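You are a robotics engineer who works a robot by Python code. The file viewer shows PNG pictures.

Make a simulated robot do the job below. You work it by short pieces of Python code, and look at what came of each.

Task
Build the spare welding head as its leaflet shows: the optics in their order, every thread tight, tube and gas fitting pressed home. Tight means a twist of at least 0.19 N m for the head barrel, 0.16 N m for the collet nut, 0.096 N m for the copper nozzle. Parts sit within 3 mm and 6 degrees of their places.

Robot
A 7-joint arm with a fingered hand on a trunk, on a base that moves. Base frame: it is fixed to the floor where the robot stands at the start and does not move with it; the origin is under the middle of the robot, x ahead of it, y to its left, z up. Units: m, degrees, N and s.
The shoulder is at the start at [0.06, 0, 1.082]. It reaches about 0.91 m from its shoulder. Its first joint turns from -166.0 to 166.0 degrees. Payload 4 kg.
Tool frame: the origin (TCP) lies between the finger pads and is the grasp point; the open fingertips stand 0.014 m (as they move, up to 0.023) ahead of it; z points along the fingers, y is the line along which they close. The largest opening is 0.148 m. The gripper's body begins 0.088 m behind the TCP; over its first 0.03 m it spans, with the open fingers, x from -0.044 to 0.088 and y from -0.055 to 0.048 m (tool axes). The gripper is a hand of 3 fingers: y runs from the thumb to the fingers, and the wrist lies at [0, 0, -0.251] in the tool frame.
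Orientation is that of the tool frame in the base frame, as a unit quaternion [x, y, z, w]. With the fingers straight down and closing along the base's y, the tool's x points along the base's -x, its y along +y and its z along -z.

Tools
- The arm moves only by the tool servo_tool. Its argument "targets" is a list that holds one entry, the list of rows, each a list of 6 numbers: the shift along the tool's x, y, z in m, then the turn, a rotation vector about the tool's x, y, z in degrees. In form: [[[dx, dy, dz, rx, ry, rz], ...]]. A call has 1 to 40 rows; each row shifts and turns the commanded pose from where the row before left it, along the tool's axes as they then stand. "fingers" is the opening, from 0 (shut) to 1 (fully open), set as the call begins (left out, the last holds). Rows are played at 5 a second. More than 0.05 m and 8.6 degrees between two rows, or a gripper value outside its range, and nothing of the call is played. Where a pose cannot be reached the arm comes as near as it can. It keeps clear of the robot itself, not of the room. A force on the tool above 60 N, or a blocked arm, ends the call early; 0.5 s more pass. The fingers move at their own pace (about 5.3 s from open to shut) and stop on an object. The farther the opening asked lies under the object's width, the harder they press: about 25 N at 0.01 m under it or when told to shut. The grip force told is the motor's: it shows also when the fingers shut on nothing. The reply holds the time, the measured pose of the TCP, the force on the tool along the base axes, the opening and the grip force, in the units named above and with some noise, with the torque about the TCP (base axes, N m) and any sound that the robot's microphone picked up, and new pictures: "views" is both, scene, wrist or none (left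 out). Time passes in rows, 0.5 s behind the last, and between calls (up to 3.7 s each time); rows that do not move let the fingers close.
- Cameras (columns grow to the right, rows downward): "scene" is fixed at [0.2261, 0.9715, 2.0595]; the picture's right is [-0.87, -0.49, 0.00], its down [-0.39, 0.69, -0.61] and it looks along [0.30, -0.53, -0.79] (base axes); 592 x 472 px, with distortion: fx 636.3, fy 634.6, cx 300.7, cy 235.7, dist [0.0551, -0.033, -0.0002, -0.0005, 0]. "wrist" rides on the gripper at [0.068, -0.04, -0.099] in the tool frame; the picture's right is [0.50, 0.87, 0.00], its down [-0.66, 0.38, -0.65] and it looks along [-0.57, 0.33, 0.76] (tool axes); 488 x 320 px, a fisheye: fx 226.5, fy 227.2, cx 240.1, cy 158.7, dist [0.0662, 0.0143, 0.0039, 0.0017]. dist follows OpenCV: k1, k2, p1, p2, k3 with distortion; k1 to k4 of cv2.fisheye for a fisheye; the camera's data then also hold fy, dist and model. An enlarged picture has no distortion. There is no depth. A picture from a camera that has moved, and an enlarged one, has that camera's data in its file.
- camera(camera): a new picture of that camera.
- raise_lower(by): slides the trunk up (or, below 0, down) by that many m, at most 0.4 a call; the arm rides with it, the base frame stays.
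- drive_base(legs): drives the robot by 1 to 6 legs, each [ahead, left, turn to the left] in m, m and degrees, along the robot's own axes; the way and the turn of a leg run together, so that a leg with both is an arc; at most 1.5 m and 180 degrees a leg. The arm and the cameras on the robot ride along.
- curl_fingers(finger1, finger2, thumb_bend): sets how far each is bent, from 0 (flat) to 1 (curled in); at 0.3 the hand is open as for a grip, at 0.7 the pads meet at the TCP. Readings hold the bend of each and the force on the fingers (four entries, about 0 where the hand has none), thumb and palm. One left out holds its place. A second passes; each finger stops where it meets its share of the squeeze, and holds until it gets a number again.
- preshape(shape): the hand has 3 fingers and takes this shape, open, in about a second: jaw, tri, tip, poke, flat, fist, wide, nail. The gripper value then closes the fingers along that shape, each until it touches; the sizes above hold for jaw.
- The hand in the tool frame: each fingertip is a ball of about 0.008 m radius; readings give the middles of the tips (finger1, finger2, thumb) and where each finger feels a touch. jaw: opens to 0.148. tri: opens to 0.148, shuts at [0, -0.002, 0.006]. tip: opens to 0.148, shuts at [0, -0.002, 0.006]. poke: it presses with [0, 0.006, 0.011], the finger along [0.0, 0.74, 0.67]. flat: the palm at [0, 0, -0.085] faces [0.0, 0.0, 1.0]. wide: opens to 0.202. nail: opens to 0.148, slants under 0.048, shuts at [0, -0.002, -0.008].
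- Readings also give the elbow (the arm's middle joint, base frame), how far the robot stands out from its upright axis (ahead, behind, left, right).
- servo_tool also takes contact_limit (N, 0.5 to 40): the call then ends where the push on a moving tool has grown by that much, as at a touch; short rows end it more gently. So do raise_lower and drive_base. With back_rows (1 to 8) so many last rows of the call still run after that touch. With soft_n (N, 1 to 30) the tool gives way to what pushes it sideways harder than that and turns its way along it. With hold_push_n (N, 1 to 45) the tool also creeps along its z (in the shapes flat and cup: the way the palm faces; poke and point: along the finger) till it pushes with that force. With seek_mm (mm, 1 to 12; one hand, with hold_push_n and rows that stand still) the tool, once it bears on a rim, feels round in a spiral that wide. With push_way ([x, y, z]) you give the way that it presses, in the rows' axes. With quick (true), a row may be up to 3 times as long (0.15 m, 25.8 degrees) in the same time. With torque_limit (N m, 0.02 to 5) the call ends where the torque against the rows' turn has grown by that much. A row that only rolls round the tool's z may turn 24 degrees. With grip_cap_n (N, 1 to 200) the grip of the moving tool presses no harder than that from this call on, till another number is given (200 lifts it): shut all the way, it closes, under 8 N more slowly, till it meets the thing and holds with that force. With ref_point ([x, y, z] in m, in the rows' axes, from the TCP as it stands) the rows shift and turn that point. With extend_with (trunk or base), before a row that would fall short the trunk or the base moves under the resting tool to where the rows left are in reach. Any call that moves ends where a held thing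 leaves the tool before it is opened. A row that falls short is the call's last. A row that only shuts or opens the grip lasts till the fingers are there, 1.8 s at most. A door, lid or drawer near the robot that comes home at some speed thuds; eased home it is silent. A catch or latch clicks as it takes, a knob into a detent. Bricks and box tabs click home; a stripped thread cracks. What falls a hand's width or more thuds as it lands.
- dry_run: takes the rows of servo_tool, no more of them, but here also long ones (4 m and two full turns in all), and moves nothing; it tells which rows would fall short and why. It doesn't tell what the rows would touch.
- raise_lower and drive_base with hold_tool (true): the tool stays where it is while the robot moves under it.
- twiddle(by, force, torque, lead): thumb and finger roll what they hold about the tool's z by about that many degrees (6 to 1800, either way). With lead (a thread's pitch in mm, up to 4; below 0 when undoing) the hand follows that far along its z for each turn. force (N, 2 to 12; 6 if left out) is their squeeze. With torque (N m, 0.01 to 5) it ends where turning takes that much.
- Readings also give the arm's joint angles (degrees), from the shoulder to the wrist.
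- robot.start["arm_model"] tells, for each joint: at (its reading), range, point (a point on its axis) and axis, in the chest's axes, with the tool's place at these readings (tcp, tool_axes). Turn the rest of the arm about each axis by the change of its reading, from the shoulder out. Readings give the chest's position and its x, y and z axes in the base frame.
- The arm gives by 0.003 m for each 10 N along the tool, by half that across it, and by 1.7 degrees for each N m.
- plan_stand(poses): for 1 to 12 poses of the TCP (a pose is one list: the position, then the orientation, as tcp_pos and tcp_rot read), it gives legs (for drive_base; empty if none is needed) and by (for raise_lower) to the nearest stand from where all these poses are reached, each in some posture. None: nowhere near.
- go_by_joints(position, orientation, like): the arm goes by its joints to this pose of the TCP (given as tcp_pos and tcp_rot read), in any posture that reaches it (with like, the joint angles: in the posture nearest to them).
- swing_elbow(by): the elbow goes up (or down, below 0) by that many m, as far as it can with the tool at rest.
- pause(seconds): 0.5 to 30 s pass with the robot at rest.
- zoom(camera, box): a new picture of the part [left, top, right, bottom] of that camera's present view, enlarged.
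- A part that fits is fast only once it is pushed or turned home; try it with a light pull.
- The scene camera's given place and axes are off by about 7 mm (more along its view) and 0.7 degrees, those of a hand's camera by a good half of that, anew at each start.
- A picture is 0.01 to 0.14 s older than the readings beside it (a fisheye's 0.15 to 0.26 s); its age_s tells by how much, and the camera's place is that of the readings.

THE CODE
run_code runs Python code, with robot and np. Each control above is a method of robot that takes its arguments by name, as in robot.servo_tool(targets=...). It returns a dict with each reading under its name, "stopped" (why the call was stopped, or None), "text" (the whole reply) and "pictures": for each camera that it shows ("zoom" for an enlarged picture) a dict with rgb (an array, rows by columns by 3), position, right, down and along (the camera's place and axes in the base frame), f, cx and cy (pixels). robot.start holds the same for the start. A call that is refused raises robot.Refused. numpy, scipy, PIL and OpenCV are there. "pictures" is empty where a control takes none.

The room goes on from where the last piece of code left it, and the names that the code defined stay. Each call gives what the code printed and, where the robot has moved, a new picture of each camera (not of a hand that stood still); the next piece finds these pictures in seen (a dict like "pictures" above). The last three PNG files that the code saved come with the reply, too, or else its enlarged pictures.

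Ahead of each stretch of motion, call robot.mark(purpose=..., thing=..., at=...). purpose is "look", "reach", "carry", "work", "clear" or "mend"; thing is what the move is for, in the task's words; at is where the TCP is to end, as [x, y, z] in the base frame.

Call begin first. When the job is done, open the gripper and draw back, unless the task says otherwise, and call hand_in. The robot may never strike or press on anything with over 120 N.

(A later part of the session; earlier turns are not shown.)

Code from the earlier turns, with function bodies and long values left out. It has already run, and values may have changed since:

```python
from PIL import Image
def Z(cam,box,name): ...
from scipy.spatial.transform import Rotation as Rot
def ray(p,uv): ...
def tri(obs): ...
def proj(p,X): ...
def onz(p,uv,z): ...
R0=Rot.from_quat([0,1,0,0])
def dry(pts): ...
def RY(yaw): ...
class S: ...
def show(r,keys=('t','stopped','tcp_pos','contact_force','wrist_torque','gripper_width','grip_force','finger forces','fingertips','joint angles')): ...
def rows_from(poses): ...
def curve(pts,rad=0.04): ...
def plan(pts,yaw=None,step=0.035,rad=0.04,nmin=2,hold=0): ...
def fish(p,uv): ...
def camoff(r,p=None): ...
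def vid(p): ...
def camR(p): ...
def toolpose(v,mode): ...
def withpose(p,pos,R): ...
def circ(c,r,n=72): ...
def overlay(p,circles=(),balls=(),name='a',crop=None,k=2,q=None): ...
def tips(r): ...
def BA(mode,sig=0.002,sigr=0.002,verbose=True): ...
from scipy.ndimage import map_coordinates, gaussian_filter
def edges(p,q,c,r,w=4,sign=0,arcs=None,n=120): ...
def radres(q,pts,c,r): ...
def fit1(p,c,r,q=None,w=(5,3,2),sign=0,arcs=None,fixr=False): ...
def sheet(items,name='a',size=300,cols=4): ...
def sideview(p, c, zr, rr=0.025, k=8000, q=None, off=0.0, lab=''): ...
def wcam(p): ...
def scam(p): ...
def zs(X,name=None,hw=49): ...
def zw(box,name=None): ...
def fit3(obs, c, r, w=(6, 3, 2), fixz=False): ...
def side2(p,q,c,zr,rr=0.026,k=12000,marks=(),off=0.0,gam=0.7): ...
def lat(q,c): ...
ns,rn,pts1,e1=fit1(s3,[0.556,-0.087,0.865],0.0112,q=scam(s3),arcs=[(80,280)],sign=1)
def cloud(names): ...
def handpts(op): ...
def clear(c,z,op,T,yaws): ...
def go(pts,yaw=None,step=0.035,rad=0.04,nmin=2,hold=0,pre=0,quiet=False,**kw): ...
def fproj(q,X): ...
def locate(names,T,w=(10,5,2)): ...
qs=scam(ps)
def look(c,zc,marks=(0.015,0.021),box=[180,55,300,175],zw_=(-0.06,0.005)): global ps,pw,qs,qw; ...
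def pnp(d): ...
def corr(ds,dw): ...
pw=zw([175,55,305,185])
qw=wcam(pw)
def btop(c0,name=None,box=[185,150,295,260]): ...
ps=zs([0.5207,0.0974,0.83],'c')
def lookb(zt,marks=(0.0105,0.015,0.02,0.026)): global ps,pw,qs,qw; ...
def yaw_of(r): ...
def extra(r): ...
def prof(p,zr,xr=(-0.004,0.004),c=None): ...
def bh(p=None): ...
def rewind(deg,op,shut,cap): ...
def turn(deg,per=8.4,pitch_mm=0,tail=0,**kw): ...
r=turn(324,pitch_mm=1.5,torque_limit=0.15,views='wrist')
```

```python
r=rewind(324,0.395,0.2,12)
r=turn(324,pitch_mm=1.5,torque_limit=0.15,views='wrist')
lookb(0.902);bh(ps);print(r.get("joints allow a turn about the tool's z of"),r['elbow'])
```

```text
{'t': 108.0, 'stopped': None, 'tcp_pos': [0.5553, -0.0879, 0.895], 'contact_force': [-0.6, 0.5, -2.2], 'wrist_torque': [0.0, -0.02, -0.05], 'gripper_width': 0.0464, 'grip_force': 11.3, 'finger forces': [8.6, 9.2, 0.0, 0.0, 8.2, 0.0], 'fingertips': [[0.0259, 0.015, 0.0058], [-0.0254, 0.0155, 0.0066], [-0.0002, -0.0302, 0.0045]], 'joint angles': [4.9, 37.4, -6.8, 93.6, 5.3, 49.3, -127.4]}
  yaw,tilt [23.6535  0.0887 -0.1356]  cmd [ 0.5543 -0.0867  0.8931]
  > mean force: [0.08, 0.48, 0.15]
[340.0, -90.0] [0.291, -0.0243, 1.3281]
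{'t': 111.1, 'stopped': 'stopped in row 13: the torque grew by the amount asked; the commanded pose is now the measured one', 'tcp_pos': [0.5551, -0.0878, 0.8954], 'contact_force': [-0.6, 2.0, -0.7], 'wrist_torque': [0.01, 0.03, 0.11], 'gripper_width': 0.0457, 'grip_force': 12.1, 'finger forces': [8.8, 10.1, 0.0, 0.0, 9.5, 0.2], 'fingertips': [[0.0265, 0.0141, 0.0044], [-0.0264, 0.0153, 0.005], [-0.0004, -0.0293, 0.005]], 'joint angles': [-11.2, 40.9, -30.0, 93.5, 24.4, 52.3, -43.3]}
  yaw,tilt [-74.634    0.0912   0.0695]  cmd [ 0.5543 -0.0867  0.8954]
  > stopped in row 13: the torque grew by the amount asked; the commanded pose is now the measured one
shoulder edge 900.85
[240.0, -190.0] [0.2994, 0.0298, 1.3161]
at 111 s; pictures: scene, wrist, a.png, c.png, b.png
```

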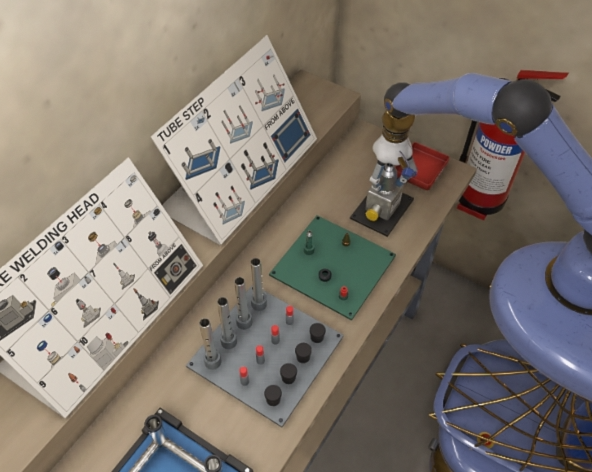

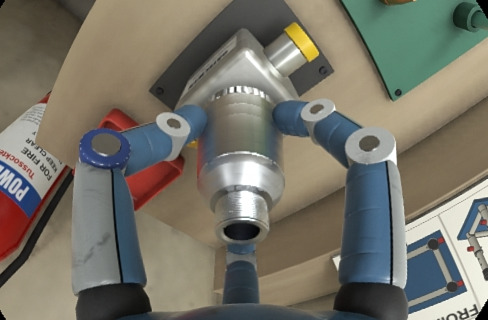

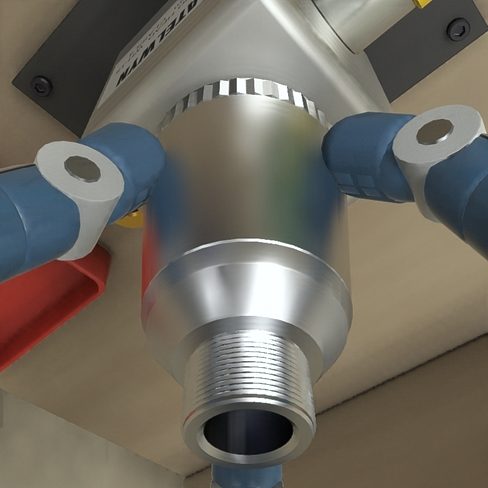

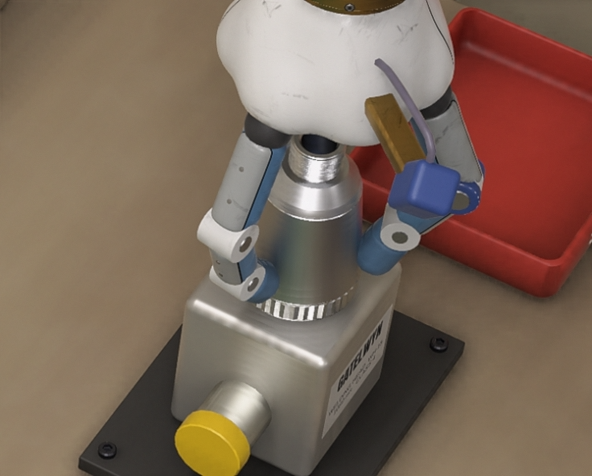

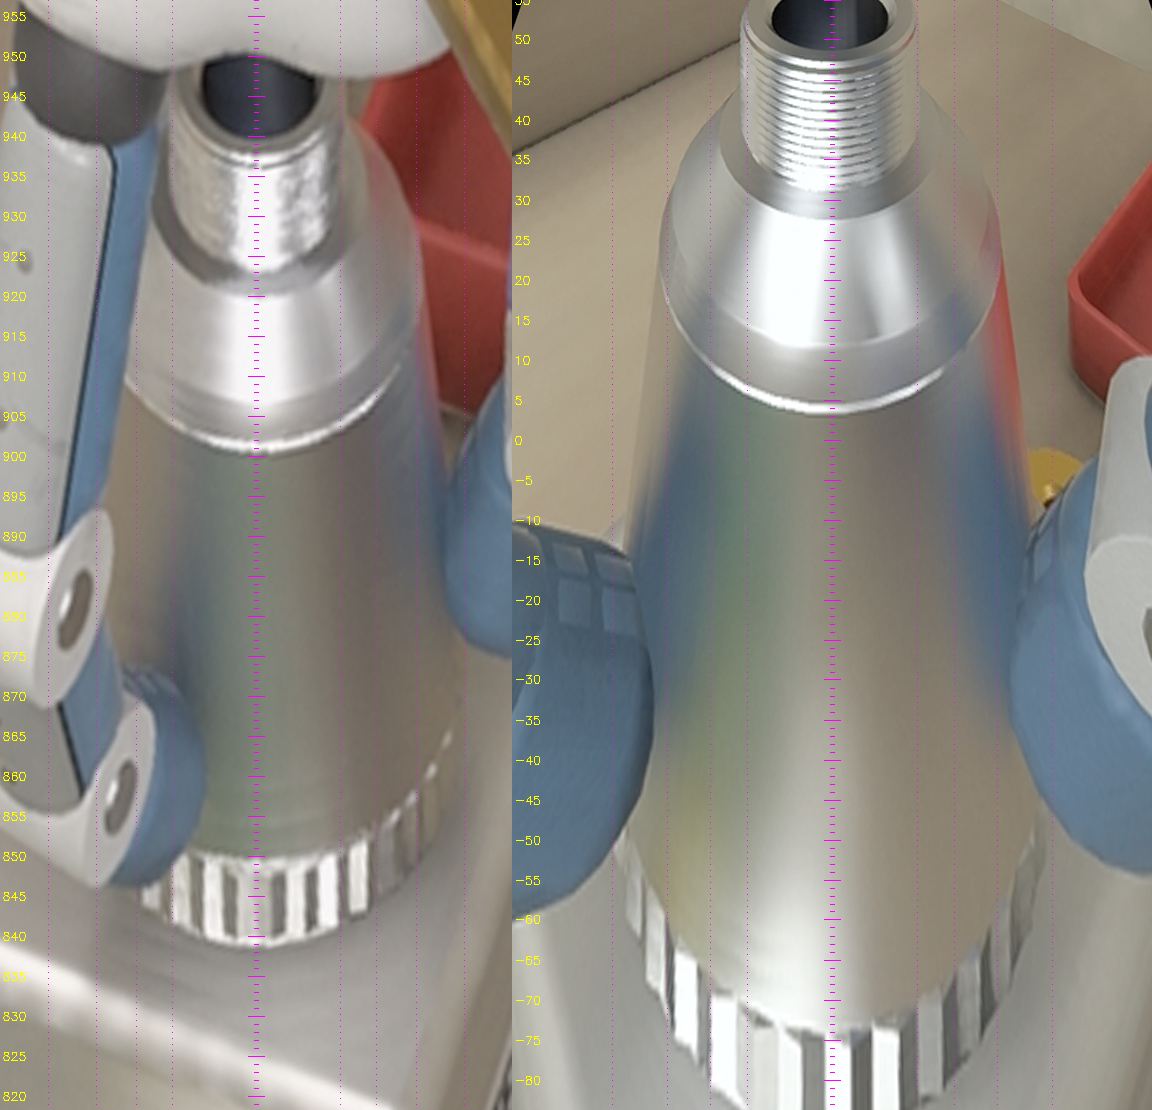

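```python
S.p[:2]=[0.5551,-0.0875]
def tighten(goal,stepdeg=2.0,maxdeg=16,nconf=2):
    tot=0
    while tot<maxdeg:
        r=robot.servo_tool(targets=[[[0,0,0,0,0,stepdeg]]]);S.R=S.R*Rot.from_rotvec([0,0,stepdeg],degrees=True);tot+=stepdeg;S.last=r
        tz=r['wrist_torque'][2];print(tot,round(yaw_of(r),1),'torque',r['wrist_torque'],'F',r['contact_force'],r['gripper_width'],r['finger forces']);extra(r)
        if r['stopped'] or 'crack' in r['text']: break
        if tz>=goal-0.02:
            ts=[tz]+[robot.pause(seconds=0.5)['wrist_torque'][2] for _ in range(nconf)];print('  held',ts,np.mean(ts))
            if np.mean(ts)>=goal-0.02: break
    return r
k0=zw([200,70,281,135])
r=tighten(0.28,2.0,14)
k1=zw([200,70,281,135]);Image.fromarray(np.hstack([k0['rgb'],k1['rgb']])).save('a.png');bh()
```

```text
2.0 -76.4 torque [0.0, -0.01, 0.26] F [2.1, 2.4, 0.2] 0.0453 [9.2, 9.6, 0.0, 0.0, 7.3, 0.0]
  held [0.26, 0.24, 0.25] 0.25
4.0 -78.2 torque [0.01, -0.01, 0.28] F [0.8, 3.4, 0.1] 0.0456 [9.9, 9.5, 0.0, 0.1, 7.8, 0.0]
  held [0.28, 0.26, 0.31] 0.2833333333333334
shoulder edge 900.8
at 114 s; pictures: scene, wrist, a.png
```

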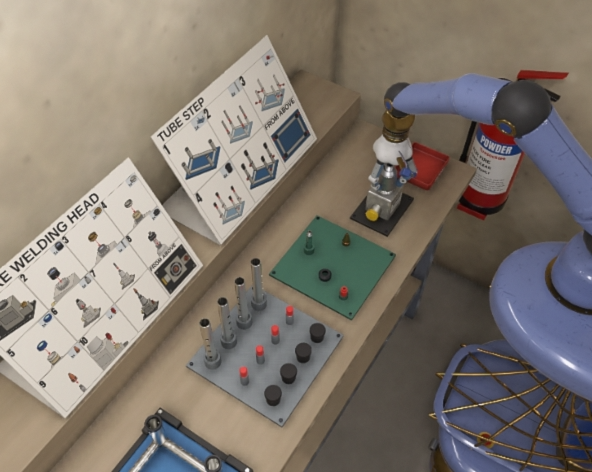

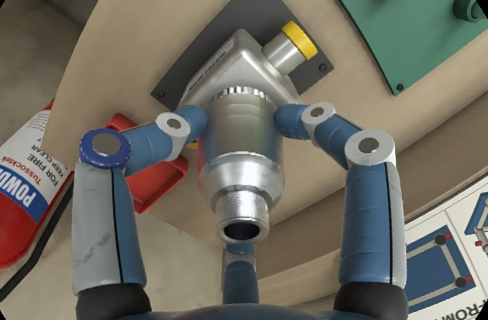

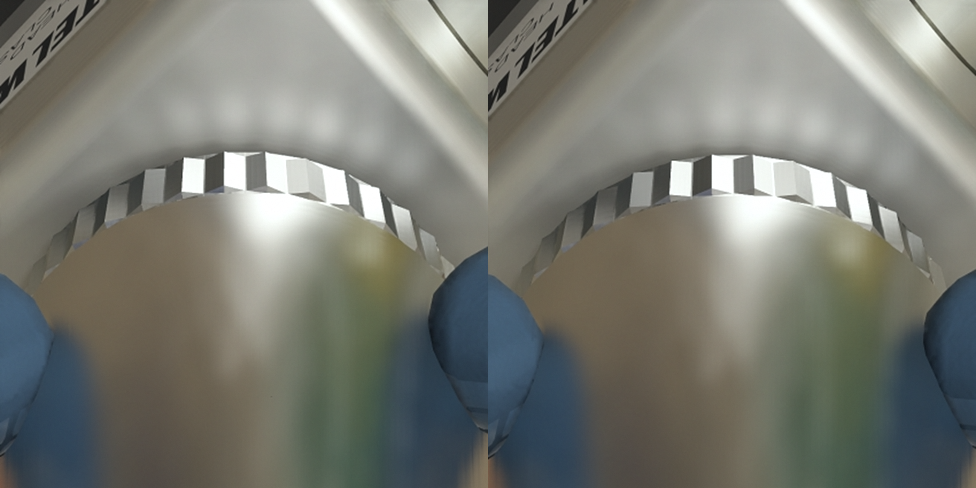

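```python
robot.mark(purpose='clear',thing='head barrel',at=[0.555,-0.0875,0.98])
r=robot.servo_tool(targets=[[[0]*6]],fingers=0.39);show(r)
S.p[2]=r['tcp_pos'][2];S.R=RY(yaw_of(r))
r=go([[S.p[0],S.p[1],0.98]],yaw=-50,step=0.03,views='wrist');r_top=r
pt=zw([195,65,285,155],'c');pt2=zw([290,20,400,130]);ps=zs([0.556,-0.087,0.91]);ps_bar=ps
Image.fromarray(side2(ps,scam(ps),ns,(0.83,0.965),rr=0.032,k=7000,marks=(0.0105,0.02,0.026))).save('b.png')
robot.mark(purpose='reach',thing='tube',at=[0.653,0.133,0.845])
r=go([[0.6532,0.1332,0.965],[0.6532,0.1332,0.89]],yaw=22,rad=0.05,fingers=0.19,hold=2,views='wrist')
```

```text
{'t': 115.8, 'stopped': None, 'tcp_pos': [0.5537, -0.0881, 0.8947], 'contact_force': [0.7, 0.6, 0.4], 'wrist_torque': [0.0, 0.02, 0.02], 'gripper_width': 0.0573, 'grip_force': 0.1, 'finger forces': [0.0, 0.1, 0.0, 0.1, 0.0, 0.1], 'fingertips': [[0.0323, 0.0186, 0.0059], [-0.0314, 0.0181, 0.0063], [0.0004, -0.0376, 0.0064]], 'joint angles': [-11.7, 41.1, -30.8, 93.5, 25.1, 52.5, -39.8]}
  yaw,tilt [-78.6433   0.0886   0.0726]  cmd [ 0.5551 -0.0875  0.8954]
{'t': 117.2, 'stopped': None, 'tcp_pos': [0.5541, -0.0875, 0.9797], 'contact_force': [0.9, 1.8, -0.5], 'wrist_torque': [0.04, 0.02, -0.01], 'gripper_width': 0.0573, 'grip_force': 0.0, 'finger forces': [0.0, 0.1, 0.0, 0.0, 0.0, 0.0], 'fingertips': [[0.0323, 0.0186, 0.0059], [-0.0314, 0.0181, 0.0063], [0.0004, -0.0376, 0.0064]], 'joint angles': [-8.4, 32.7, -26.5, 88.7, 15.7, 62.5, -61.7]}
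  yaw,tilt [-50.1583   0.1523  -0.0552]  cmd [ 0.5551 -0.0875  0.98  ]
{'t': 120.3, 'stopped': None, 'tcp_pos': [0.6535, 0.134, 0.8905], 'contact_force': [-0.1, -0.6, 0.1], 'wrist_torque': [0.0, 0.01, 0.04], 'gripper_width': 0.028, 'grip_force': 0.0, 'finger forces': [0.0, 0.0, 0.0, 0.0, 0.1, 0.1], 'fingertips': [[0.0194, 0.0104, 0.0054], [-0.0194, 0.0105, 0.0068], [0.0004, -0.0215, 0.0064]], 'joint angles': [-15.9, 55.9, -6.6, 58.9, 6.1, 65.6, -102.1]}
  yaw,tilt [21.6758  0.0216  0.1126]  cmd [0.6532 0.1332 0.89  ]
  > mean force: [0.44, -0.09, -0.17]
at 120 s; pictures: scene, wrist, c.png, b.png
```

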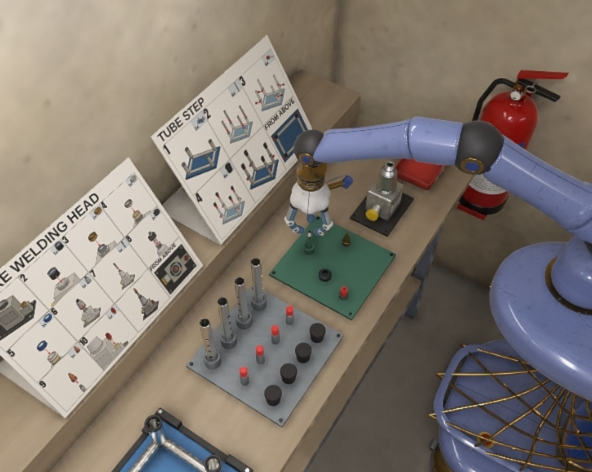

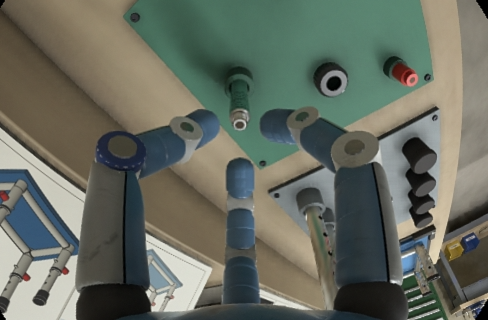

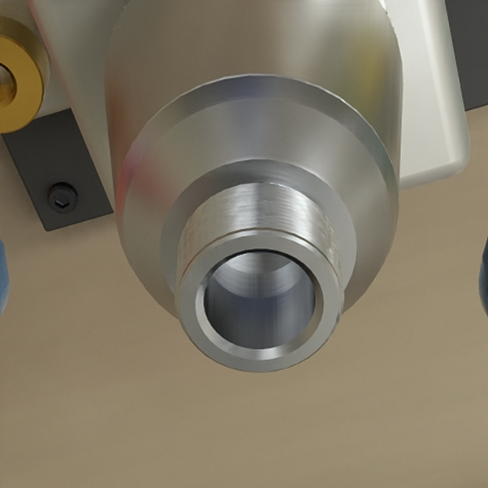

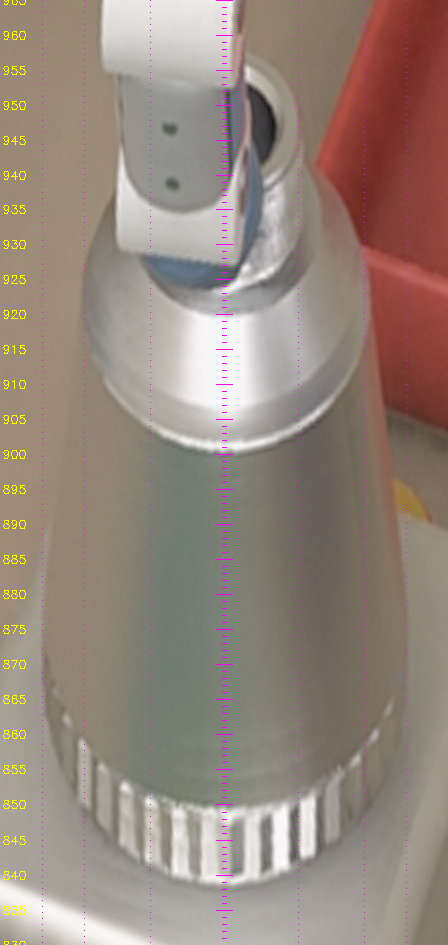

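```python
q=wcam(pt);c,rr,pts,e=fit1(pt,onz(q,(259,308),-0.032),0.0104,q=q,w=(6,3,2),arcs=[(90,270)]);print('barrel top rel',c,rr,e)
Image.fromarray(side2(pt,q,c,(-0.065,-0.02),rr=0.012,off=-0.0072)).save('b.png')
ps_bar=zs([0.556,-0.087,0.91]);Image.fromarray(side2(ps_bar,scam(ps_bar),ns,(0.83,0.965),rr=0.032,k=7000,marks=(0.0105,0.02,0.026))).save('c.png')
T=pnp({'A':(135,17.5),'C':(427.5,77),'D':(263.5,163.5),'tube':(240,125),'nut':(333,83),'fit':(412,79)})
T=locate(['tube','nut','fit'],T,w=(7,4,2))
```

```text
barrel top rel [ 0.0015  0.0015 -0.032 ] 0.010499204896683975 0.2362734518375372
pnp [0.6549 0.1342 0.8897] [-0.2 -0.3 -0.4  0.  -0.3  0.1  0.  -0.4  0.8  0.1 -0.3  0.6]
  tube TCP [0.6548 0.1341 0.8897] r 2.99 120 0.0
  nut TCP [0.6549 0.1337 0.8897] r 7.43 120 0.01
  fit TCP [0.6553 0.1333 0.8897] r 2.99 120 0.0
TCP [0.6549 0.1342 0.889 ] res mm [0.27, 0.09, 0.2]  true-cmd [ 0.0017  0.001  -0.001 ]
at 120 s; pictures: b.png, c.png, a.png
```

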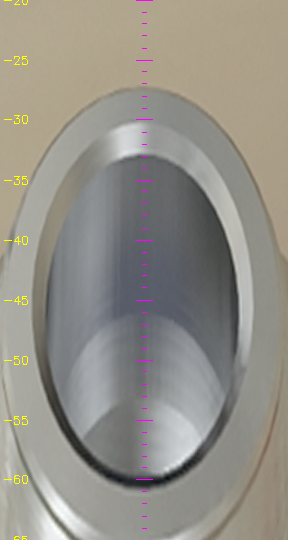

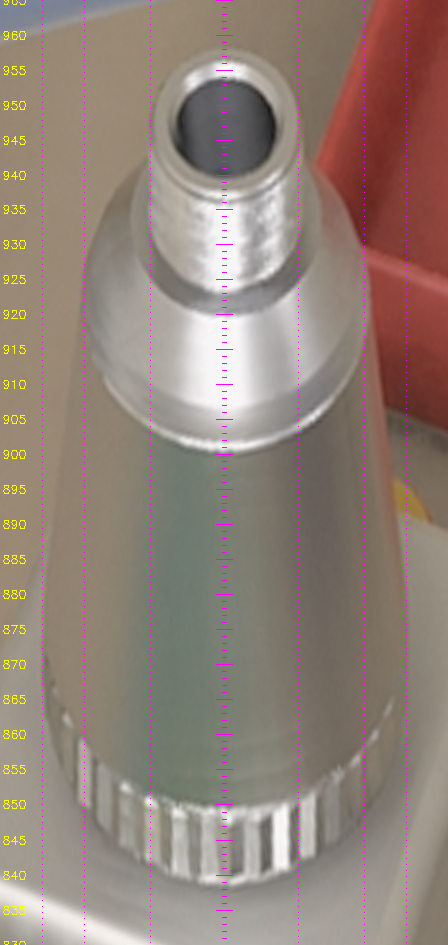

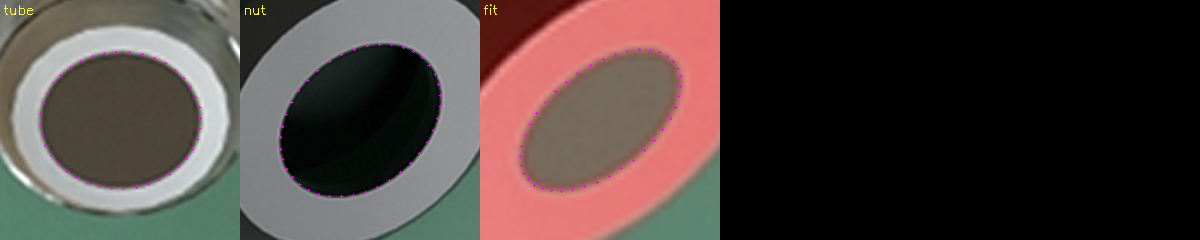

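```python
r=go([S.p+[-0.0003,-0.0003,-0.047]],step=0.016,hold=1)
def ttop(c0,name=None,box=[200,135,281,216]):
    p=zw(box);q=wcam(p);c,rr,pts,e=fit1(p,c0,0.003,q=q,w=(14,6,2),sign=1);print('tube top',c,round(rr*1000,3),len(pts),round(e,2))
    if name: overlay(p,[(c,rr)],[],name,q=q,k=1)
    return c
c0=ttop([0,0,0.0246],'a')
r=robot.servo_tool(targets=[[[0]*6]*2],fingers=0.0,grip_cap_n=25);show(r);print(r.get('touch'))
c1=ttop(c0,'b');ps=zs([0.6545,0.1339,0.84],'c')
```

```text
{'t': 121.5, 'stopped': None, 'tcp_pos': [0.6517, 0.1332, 0.8442], 'contact_force': [0.3, 1.2, 0.6], 'wrist_torque': [0.0, -0.05, 0.03], 'gripper_width': 0.028, 'grip_force': 0.1, 'finger forces': [0.1, 0.0, 0.1, 0.0, 0.0, 0.0], 'fingertips': [[0.0194, 0.0104, 0.0054], [-0.0194, 0.0105, 0.0068], [0.0004, -0.0215, 0.0064]], 'joint angles': [-16.7, 59.6, -8.0, 60.5, 8.1, 60.5, -103.1]}
  yaw,tilt [21.6758  0.0216  0.1126]  cmd [0.6529 0.1329 0.843 ]
tube top [ 0.0004 -0.      0.0246] 2.633 18 0.48
{'t': 123.1, 'stopped': None, 'tcp_pos': [0.6519, 0.1332, 0.8444], 'contact_force': [0.5, 0.4, 0.9], 'wrist_torque': [-0.02, -0.01, 0.0], 'gripper_width': 0.0101, 'grip_force': 24.8, 'finger forces': [21.6, 23.2, 0.0, 0.1, 22.3, 0.0], 'fingertips': [[0.0114, 0.0062, 0.0047], [-0.0093, 0.0061, 0.0055], [-0.0002, -0.0103, 0.0045]], 'joint angles': [-16.7, 59.6, -8.1, 60.6, 8.1, 60.4, -103.1]}
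  yaw,tilt [21.5633 -0.0912  0.1341]  cmd [0.6529 0.1329 0.843 ]
[[0.0055, 0.0051, 0.0045], [-0.0059, 0.0036, 0.0053], [0.0002, -0.006, 0.0052]]
tube top [-0.0004  0.0008  0.0246] 3.659 33 0.45
at 123 s; pictures: scene, wrist, a.png, b.png, c.png
```

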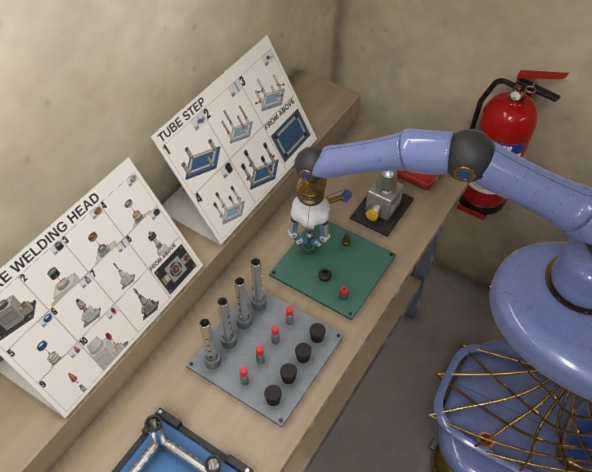

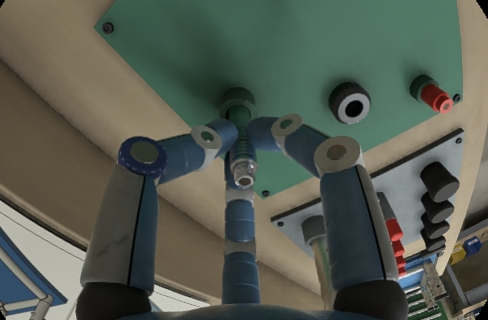

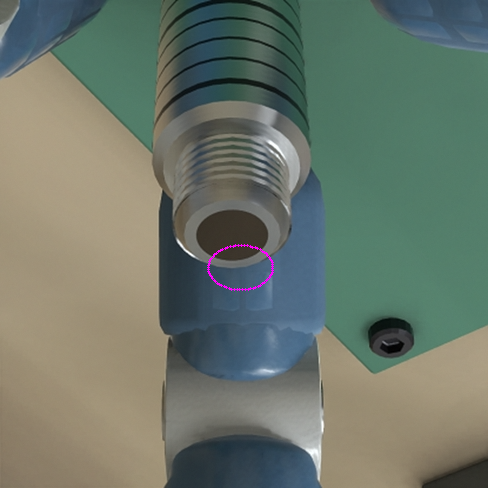

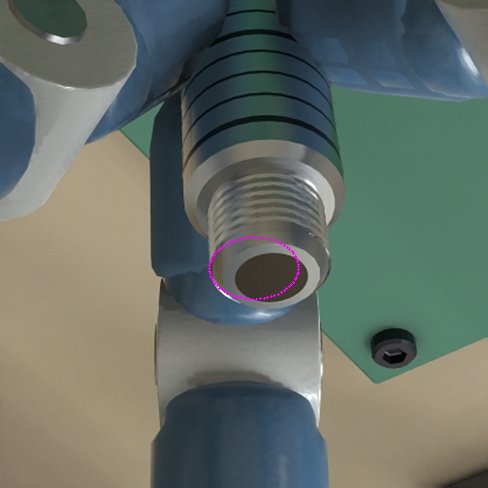

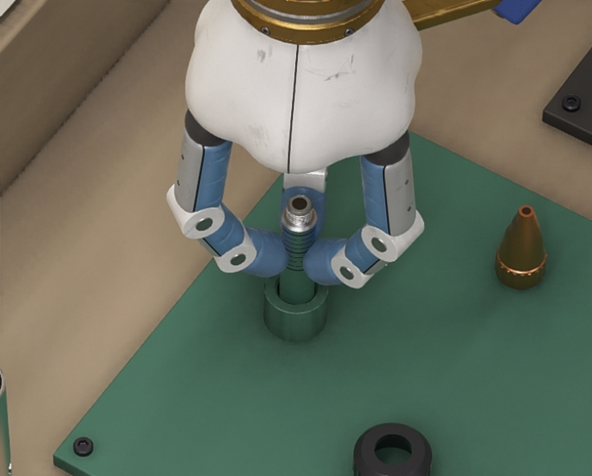

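```python
robot.mark(purpose='carry',thing='tube',at=[0.555,-0.087,0.985])
r=go([[S.p[0],S.p[1],1.03],[0.555,-0.0868,1.03],[0.555,-0.0868,1.009]],yaw=24,rad=0.04,hold=3,views='wrist')
def lookt(zt,marks=(0.007,0.0105),zr=(-0.075,0.035),box=[185,70,295,200],rr=0.02,k=10000):
    global pw,ps,qw,qs
    pw=zw(box,'a');ps=zs([0.556,-0.087,zt-0.015],'c');qw=wcam(pw);qs=scam(ps);n=int((zr[1]-zr[0])*k)-2
    Image.fromarray(np.hstack([side2(ps,qs,ns,(zt+zr[0],zt+zr[1]),rr=rr,k=k,marks=marks)[:n],side2(pw,qw,[0,0],(zr[0]-0.005,zr[1]-0.005),rr=rr,k=k,marks=marks)[:n]])).save('b.png')
lookt(1.009)
```

```text
{'t': 127.2, 'stopped': None, 'tcp_pos': [0.5531, -0.0863, 1.0073], 'contact_force': [0.4, -0.1, -0.5], 'wrist_torque': [-0.01, -0.01, -0.03], 'gripper_width': 0.0102, 'grip_force': 24.9, 'finger forces': [22.3, 23.6, 0.1, 0.0, 21.4, 0.0], 'fingertips': [[0.0114, 0.0062, 0.0047], [-0.0093, 0.0061, 0.0055], [-0.0002, -0.0103, 0.0045]], 'joint angles': [2.3, 28.7, -10.7, 86.4, 5.7, 65.5, -127.7]}
  yaw,tilt [23.5413  0.1122 -0.0234]  cmd [ 0.555  -0.0868  1.009 ]
  > mean force: [-0.23, -0.3, -0.48]
at 127 s; pictures: scene, wrist, a.png, c.png, b.png
```

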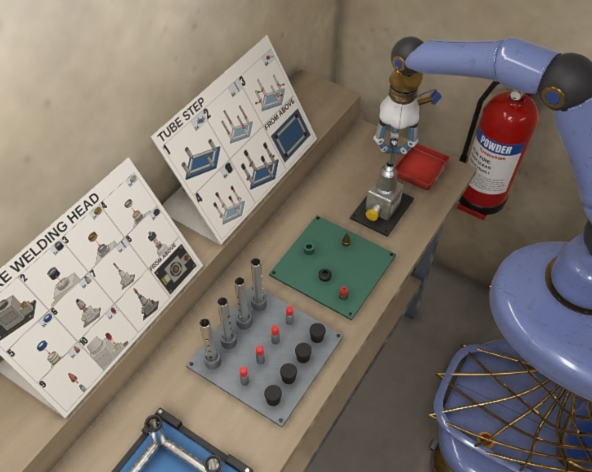

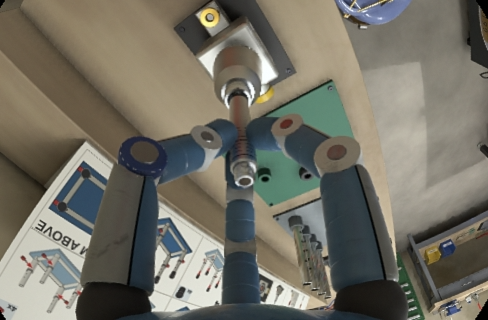

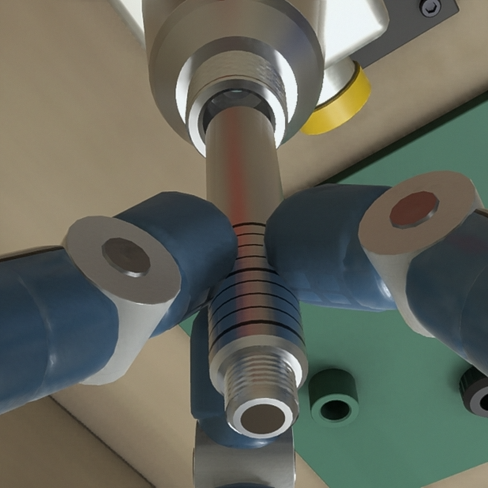

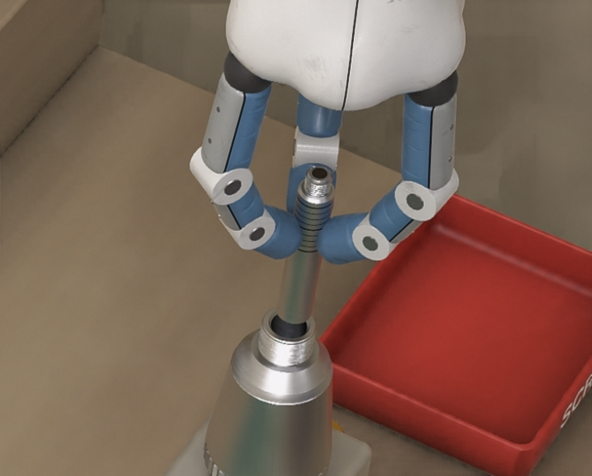

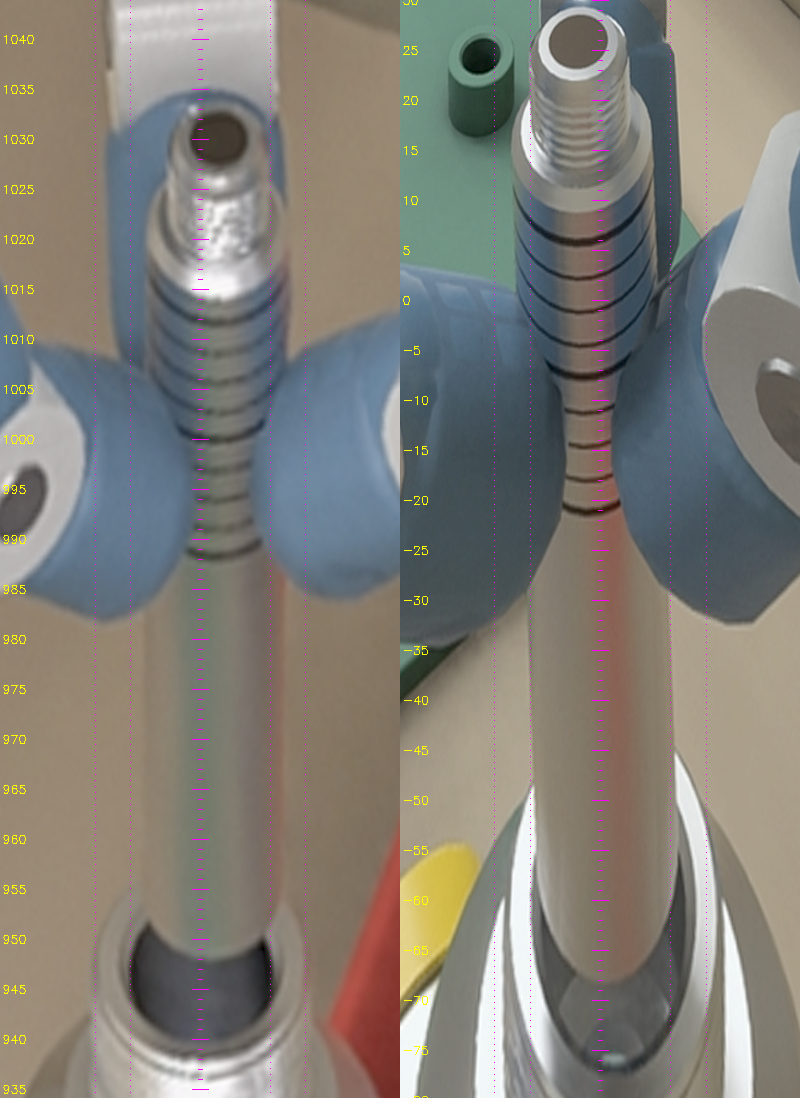

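```python
def RY(yaw): return yaw if isinstance(yaw,Rot) else Rot.from_euler('z',yaw,degrees=True)*R0
def upright(v):
    v=np.array(v,float);v/=np.linalg.norm(v);ax=np.cross(v,[0,0,1]);return Rot.from_rotvec(ax/np.linalg.norm(ax)*np.arccos(v[2]))
r=go([S.p+[0.002,-0.0016,-0.004]],yaw=upright([-1.72,2.73,78])*S.R,nmin=3,hold=2,views='wrist')
lookt(1.005)
```

```text
{'t': 128.3, 'stopped': None, 'tcp_pos': [0.5554, -0.0872, 1.005], 'contact_force': [-0.5, 0.0, -0.6], 'wrist_torque': [0.0, 0.02, 0.0], 'gripper_width': 0.0102, 'grip_force': 25.0, 'finger forces': [22.7, 23.6, 0.1, 0.0, 21.6, 0.0], 'fingertips': [[0.0114, 0.0062, 0.0047], [-0.0093, 0.0061, 0.0055], [-0.0002, -0.0103, 0.0045]], 'joint angles': [4.0, 30.5, -10.0, 84.3, 7.3, 67.3, -129.6]}
  yaw,tilt [23.9922  1.2373  1.963 ]  cmd [ 0.557  -0.0884  1.005 ]
  > mean force: [0.57, 0.12, -0.8]
at 128 s; pictures: scene, wrist, a.png, c.png, b.png
```

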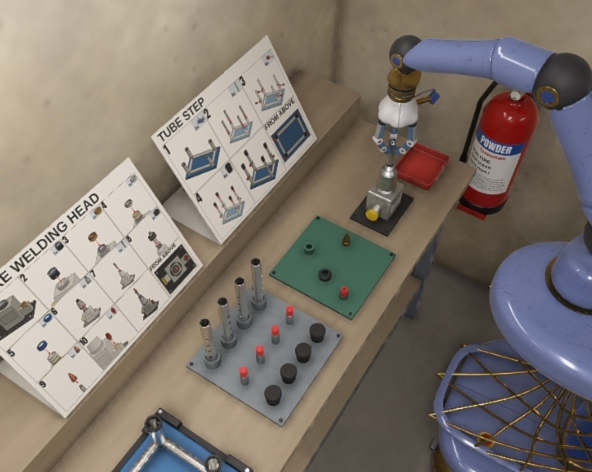

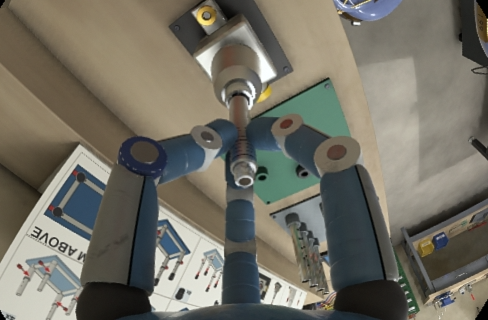

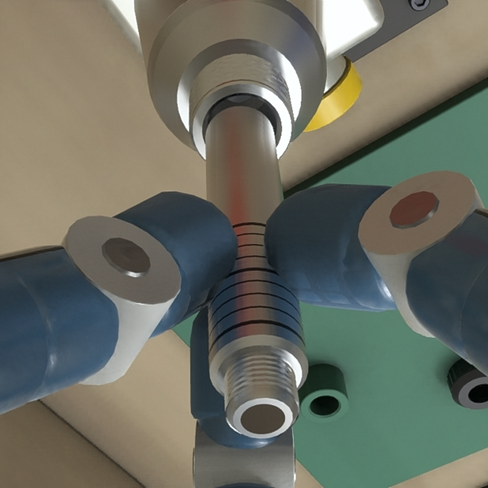

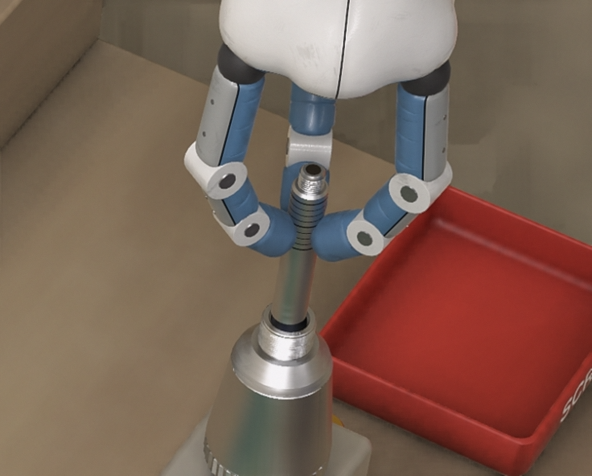

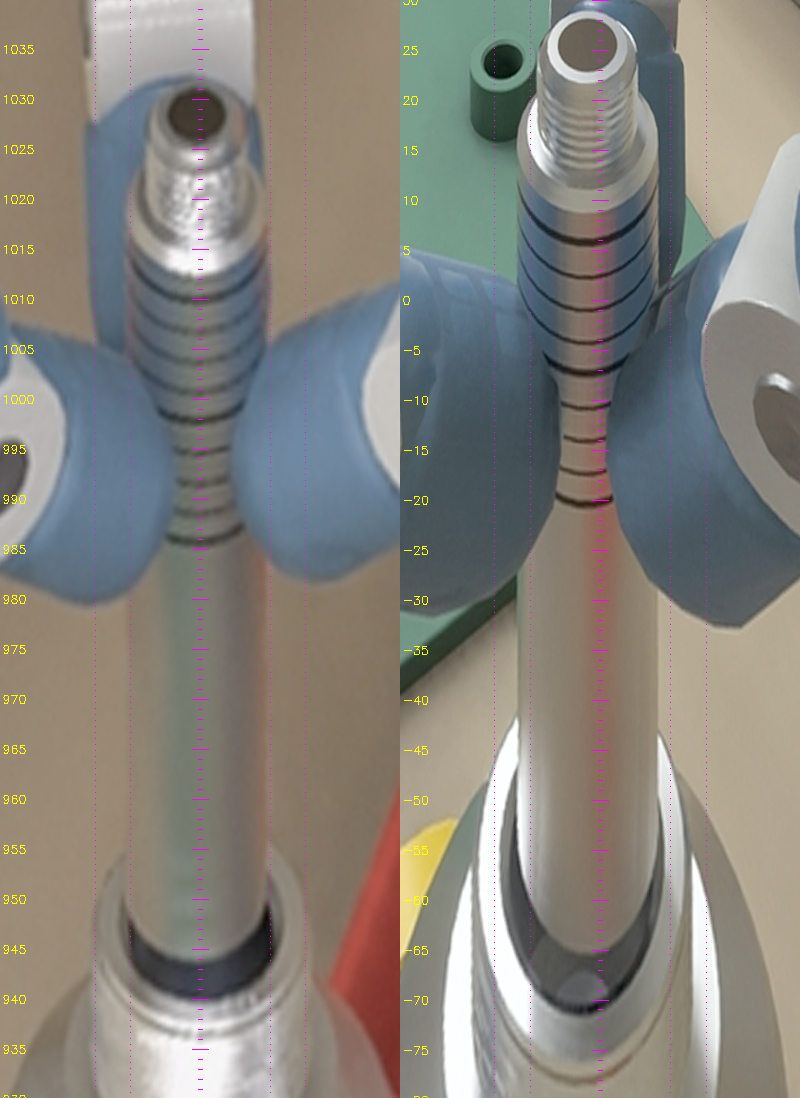

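```python
def th(p=None,z0=1.008):
    p=p or zs([0.556,-0.087,0.985]);q=scam(p);z,v=prof(p,(z0-0.012,z0+0.012),(-0.0015,0.0015));zc=z[np.argmin(gaussian_filter(v,25))]
    c,rr,pts,e=fit1(p,[ns[0],ns[1],zc],0.0029,q=q,w=(4,2),sign=1);o,d=ray(q,proj(q,c));t=((ns[:2]-o[:2])@d[:2])/(d[:2]@d[:2]);X=o+t*d
    print('tube top z',round(X[2]*1000,2),'lat',round(1000*(X[:2]-ns[:2])@lat(q,ns),2),'r',round(rr*1000,2));return X[2]
th(ps,1.028)
d=corr(0.55,-0.5);a=S.p+[d[0],d[1],-0.002]
r=go([a,a+[0,0,-0.026]],step=0.0025,rad=0.001,contact_limit=6,views='wrist')
lookt(0.99);th(ps,r['tcp_pos'][2]+0.0235)
```

```text
tube top z 1028.46 lat -0.37 r 2.95
corr [-0.0006  0.    ]
{'t': 131.9, 'stopped': "stopped in row 15: the force on the tool changed by as much as was asked; the commanded pose now lies on the row's line, as far along as the tool got", 'tcp_pos': [0.5547, -0.0873, 0.9813], 'contact_force': [0.5, -1.4, 1.4], 'wrist_torque': [0.01, 0.04, 0.04], 'gripper_width': 0.0102, 'grip_force': 25.4, 'finger forces': [23.8, 23.6, 0.0, 0.1, 22.2, 0.1], 'fingertips': [[0.0114, 0.0062, 0.0047], [-0.0093, 0.0061, 0.0055], [-0.0002, -0.0103, 0.0045]], 'joint angles': [4.2, 31.8, -9.5, 86.5, 7.4, 63.8, -129.8]}
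  yaw,tilt [23.9938  1.2135  1.8509]  cmd [ 0.5564 -0.0884  0.9818]
  > heard: snap
  > stopped in row 15: the force on the tool changed by as much as was asked; the commanded pose now lies on the row's line, as far along as the tool got
tube top z 1005.08 lat 0.18 r 2.92
at 132 s; pictures: scene, wrist, a.png, c.png, b.png
```

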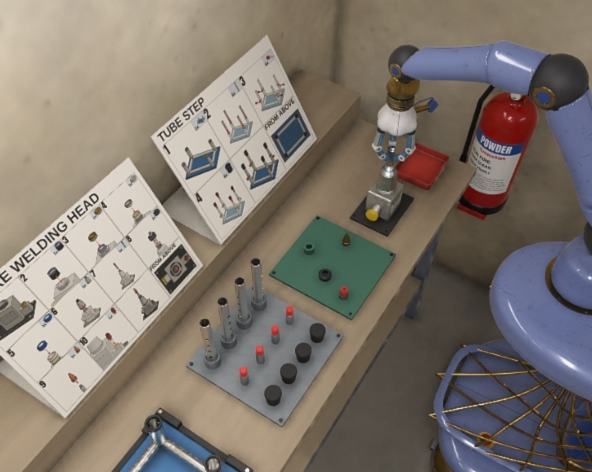

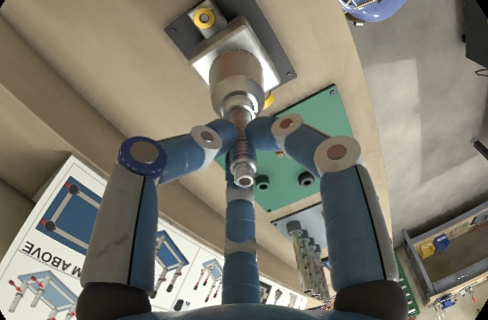

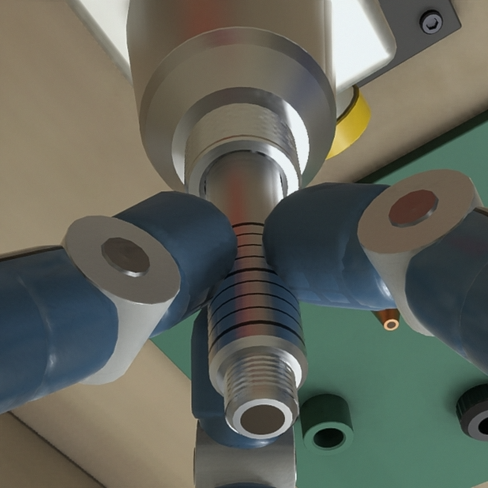

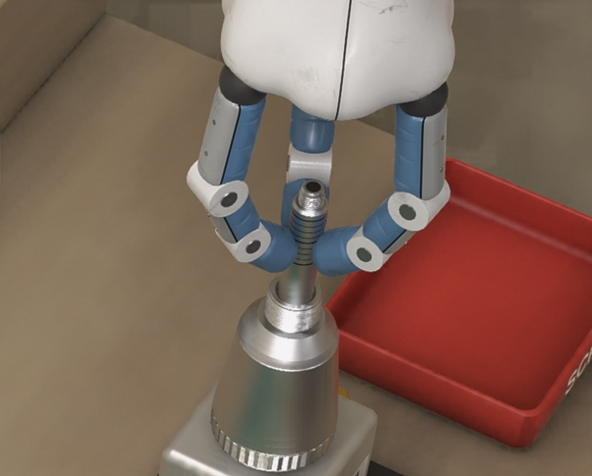

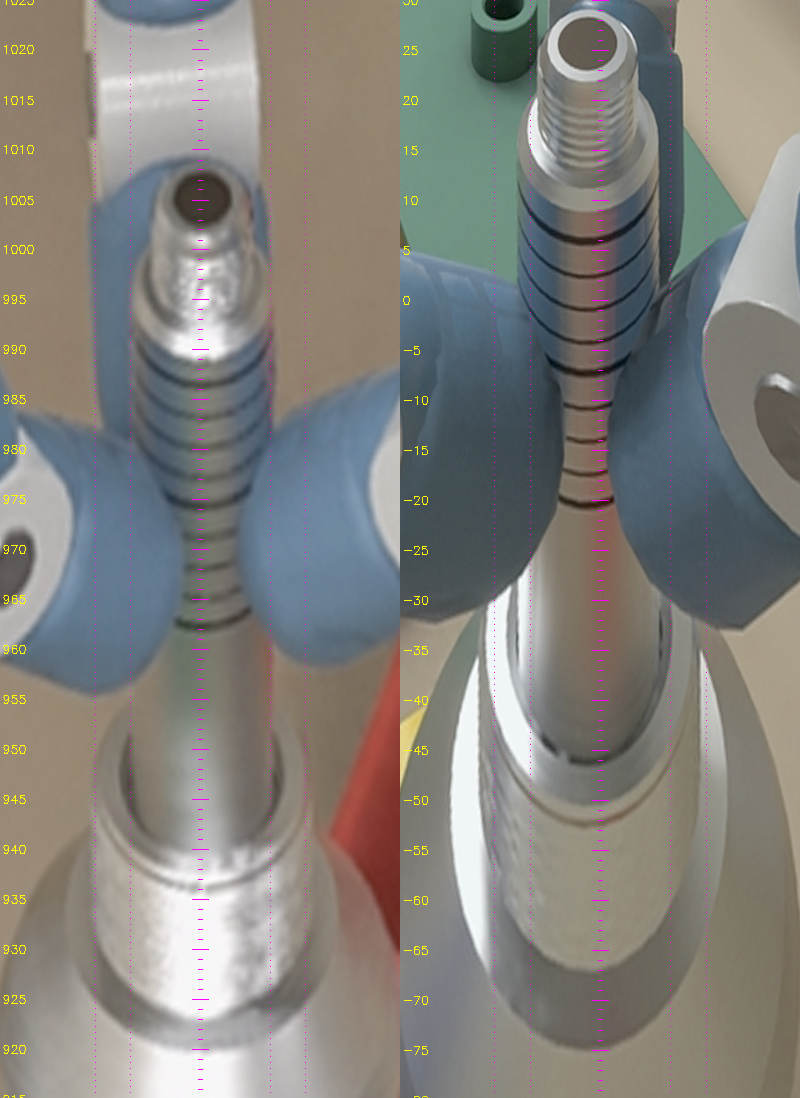

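```python
robot.mark(purpose='work',thing='tube',at=[0.556,-0.088,0.98])
r=go([S.p+[0,0,-0.007]],step=0.0016,contact_limit=15);z1=th(None,1.005)
r=go([S.p+[0,0,0.001+0.0003*max(0,r['contact_force'][2])]],step=0.001,hold=2);z2=th(None,1.005)
lookt(0.99)
```

```text
{'t': 133.2, 'stopped': None, 'tcp_pos': [0.5558, -0.0879, 0.9804], 'contact_force': [0.3, 0.0, 15.0], 'wrist_torque': [0.01, 0.04, 0.04], 'gripper_width': 0.0104, 'grip_force': 25.0, 'finger forces': [26.0, 26.3, 0.0, 0.0, 24.5, 0.0], 'fingertips': [[0.0114, 0.0062, 0.0047], [-0.0093, 0.0061, 0.0055], [-0.0002, -0.0103, 0.0045]], 'joint angles': [4.3, 31.9, -9.4, 86.7, 7.4, 63.4, -129.9]}
  yaw,tilt [23.9987  0.8773  1.9223]  cmd [ 0.5564 -0.0884  0.9748]
tube top z 1005.26 lat 0.15 r 2.94
{'t': 135.3, 'stopped': None, 'tcp_pos': [0.5554, -0.088, 0.9811], 'contact_force': [0.6, -0.5, 2.7], 'wrist_torque': [0.02, 0.0, 0.02], 'gripper_width': 0.0104, 'grip_force': 24.9, 'finger forces': [25.5, 25.6, 0.0, 0.0, 23.0, 0.0], 'fingertips': [[0.0114, 0.0062, 0.0047], [-0.0093, 0.0061, 0.0055], [-0.0002, -0.0103, 0.0045]], 'joint angles': [4.4, 31.7, -9.4, 86.6, 7.3, 63.7, -129.8]}
  yaw,tilt [24.1091  0.991   1.8972]  cmd [ 0.5564 -0.0884  0.9803]
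  > mean force: [0.07, -0.37, 3.15]
tube top z 1005.19 lat 0.2 r 2.91
at 135 s; pictures: scene, wrist, a.png, c.png, b.png
```

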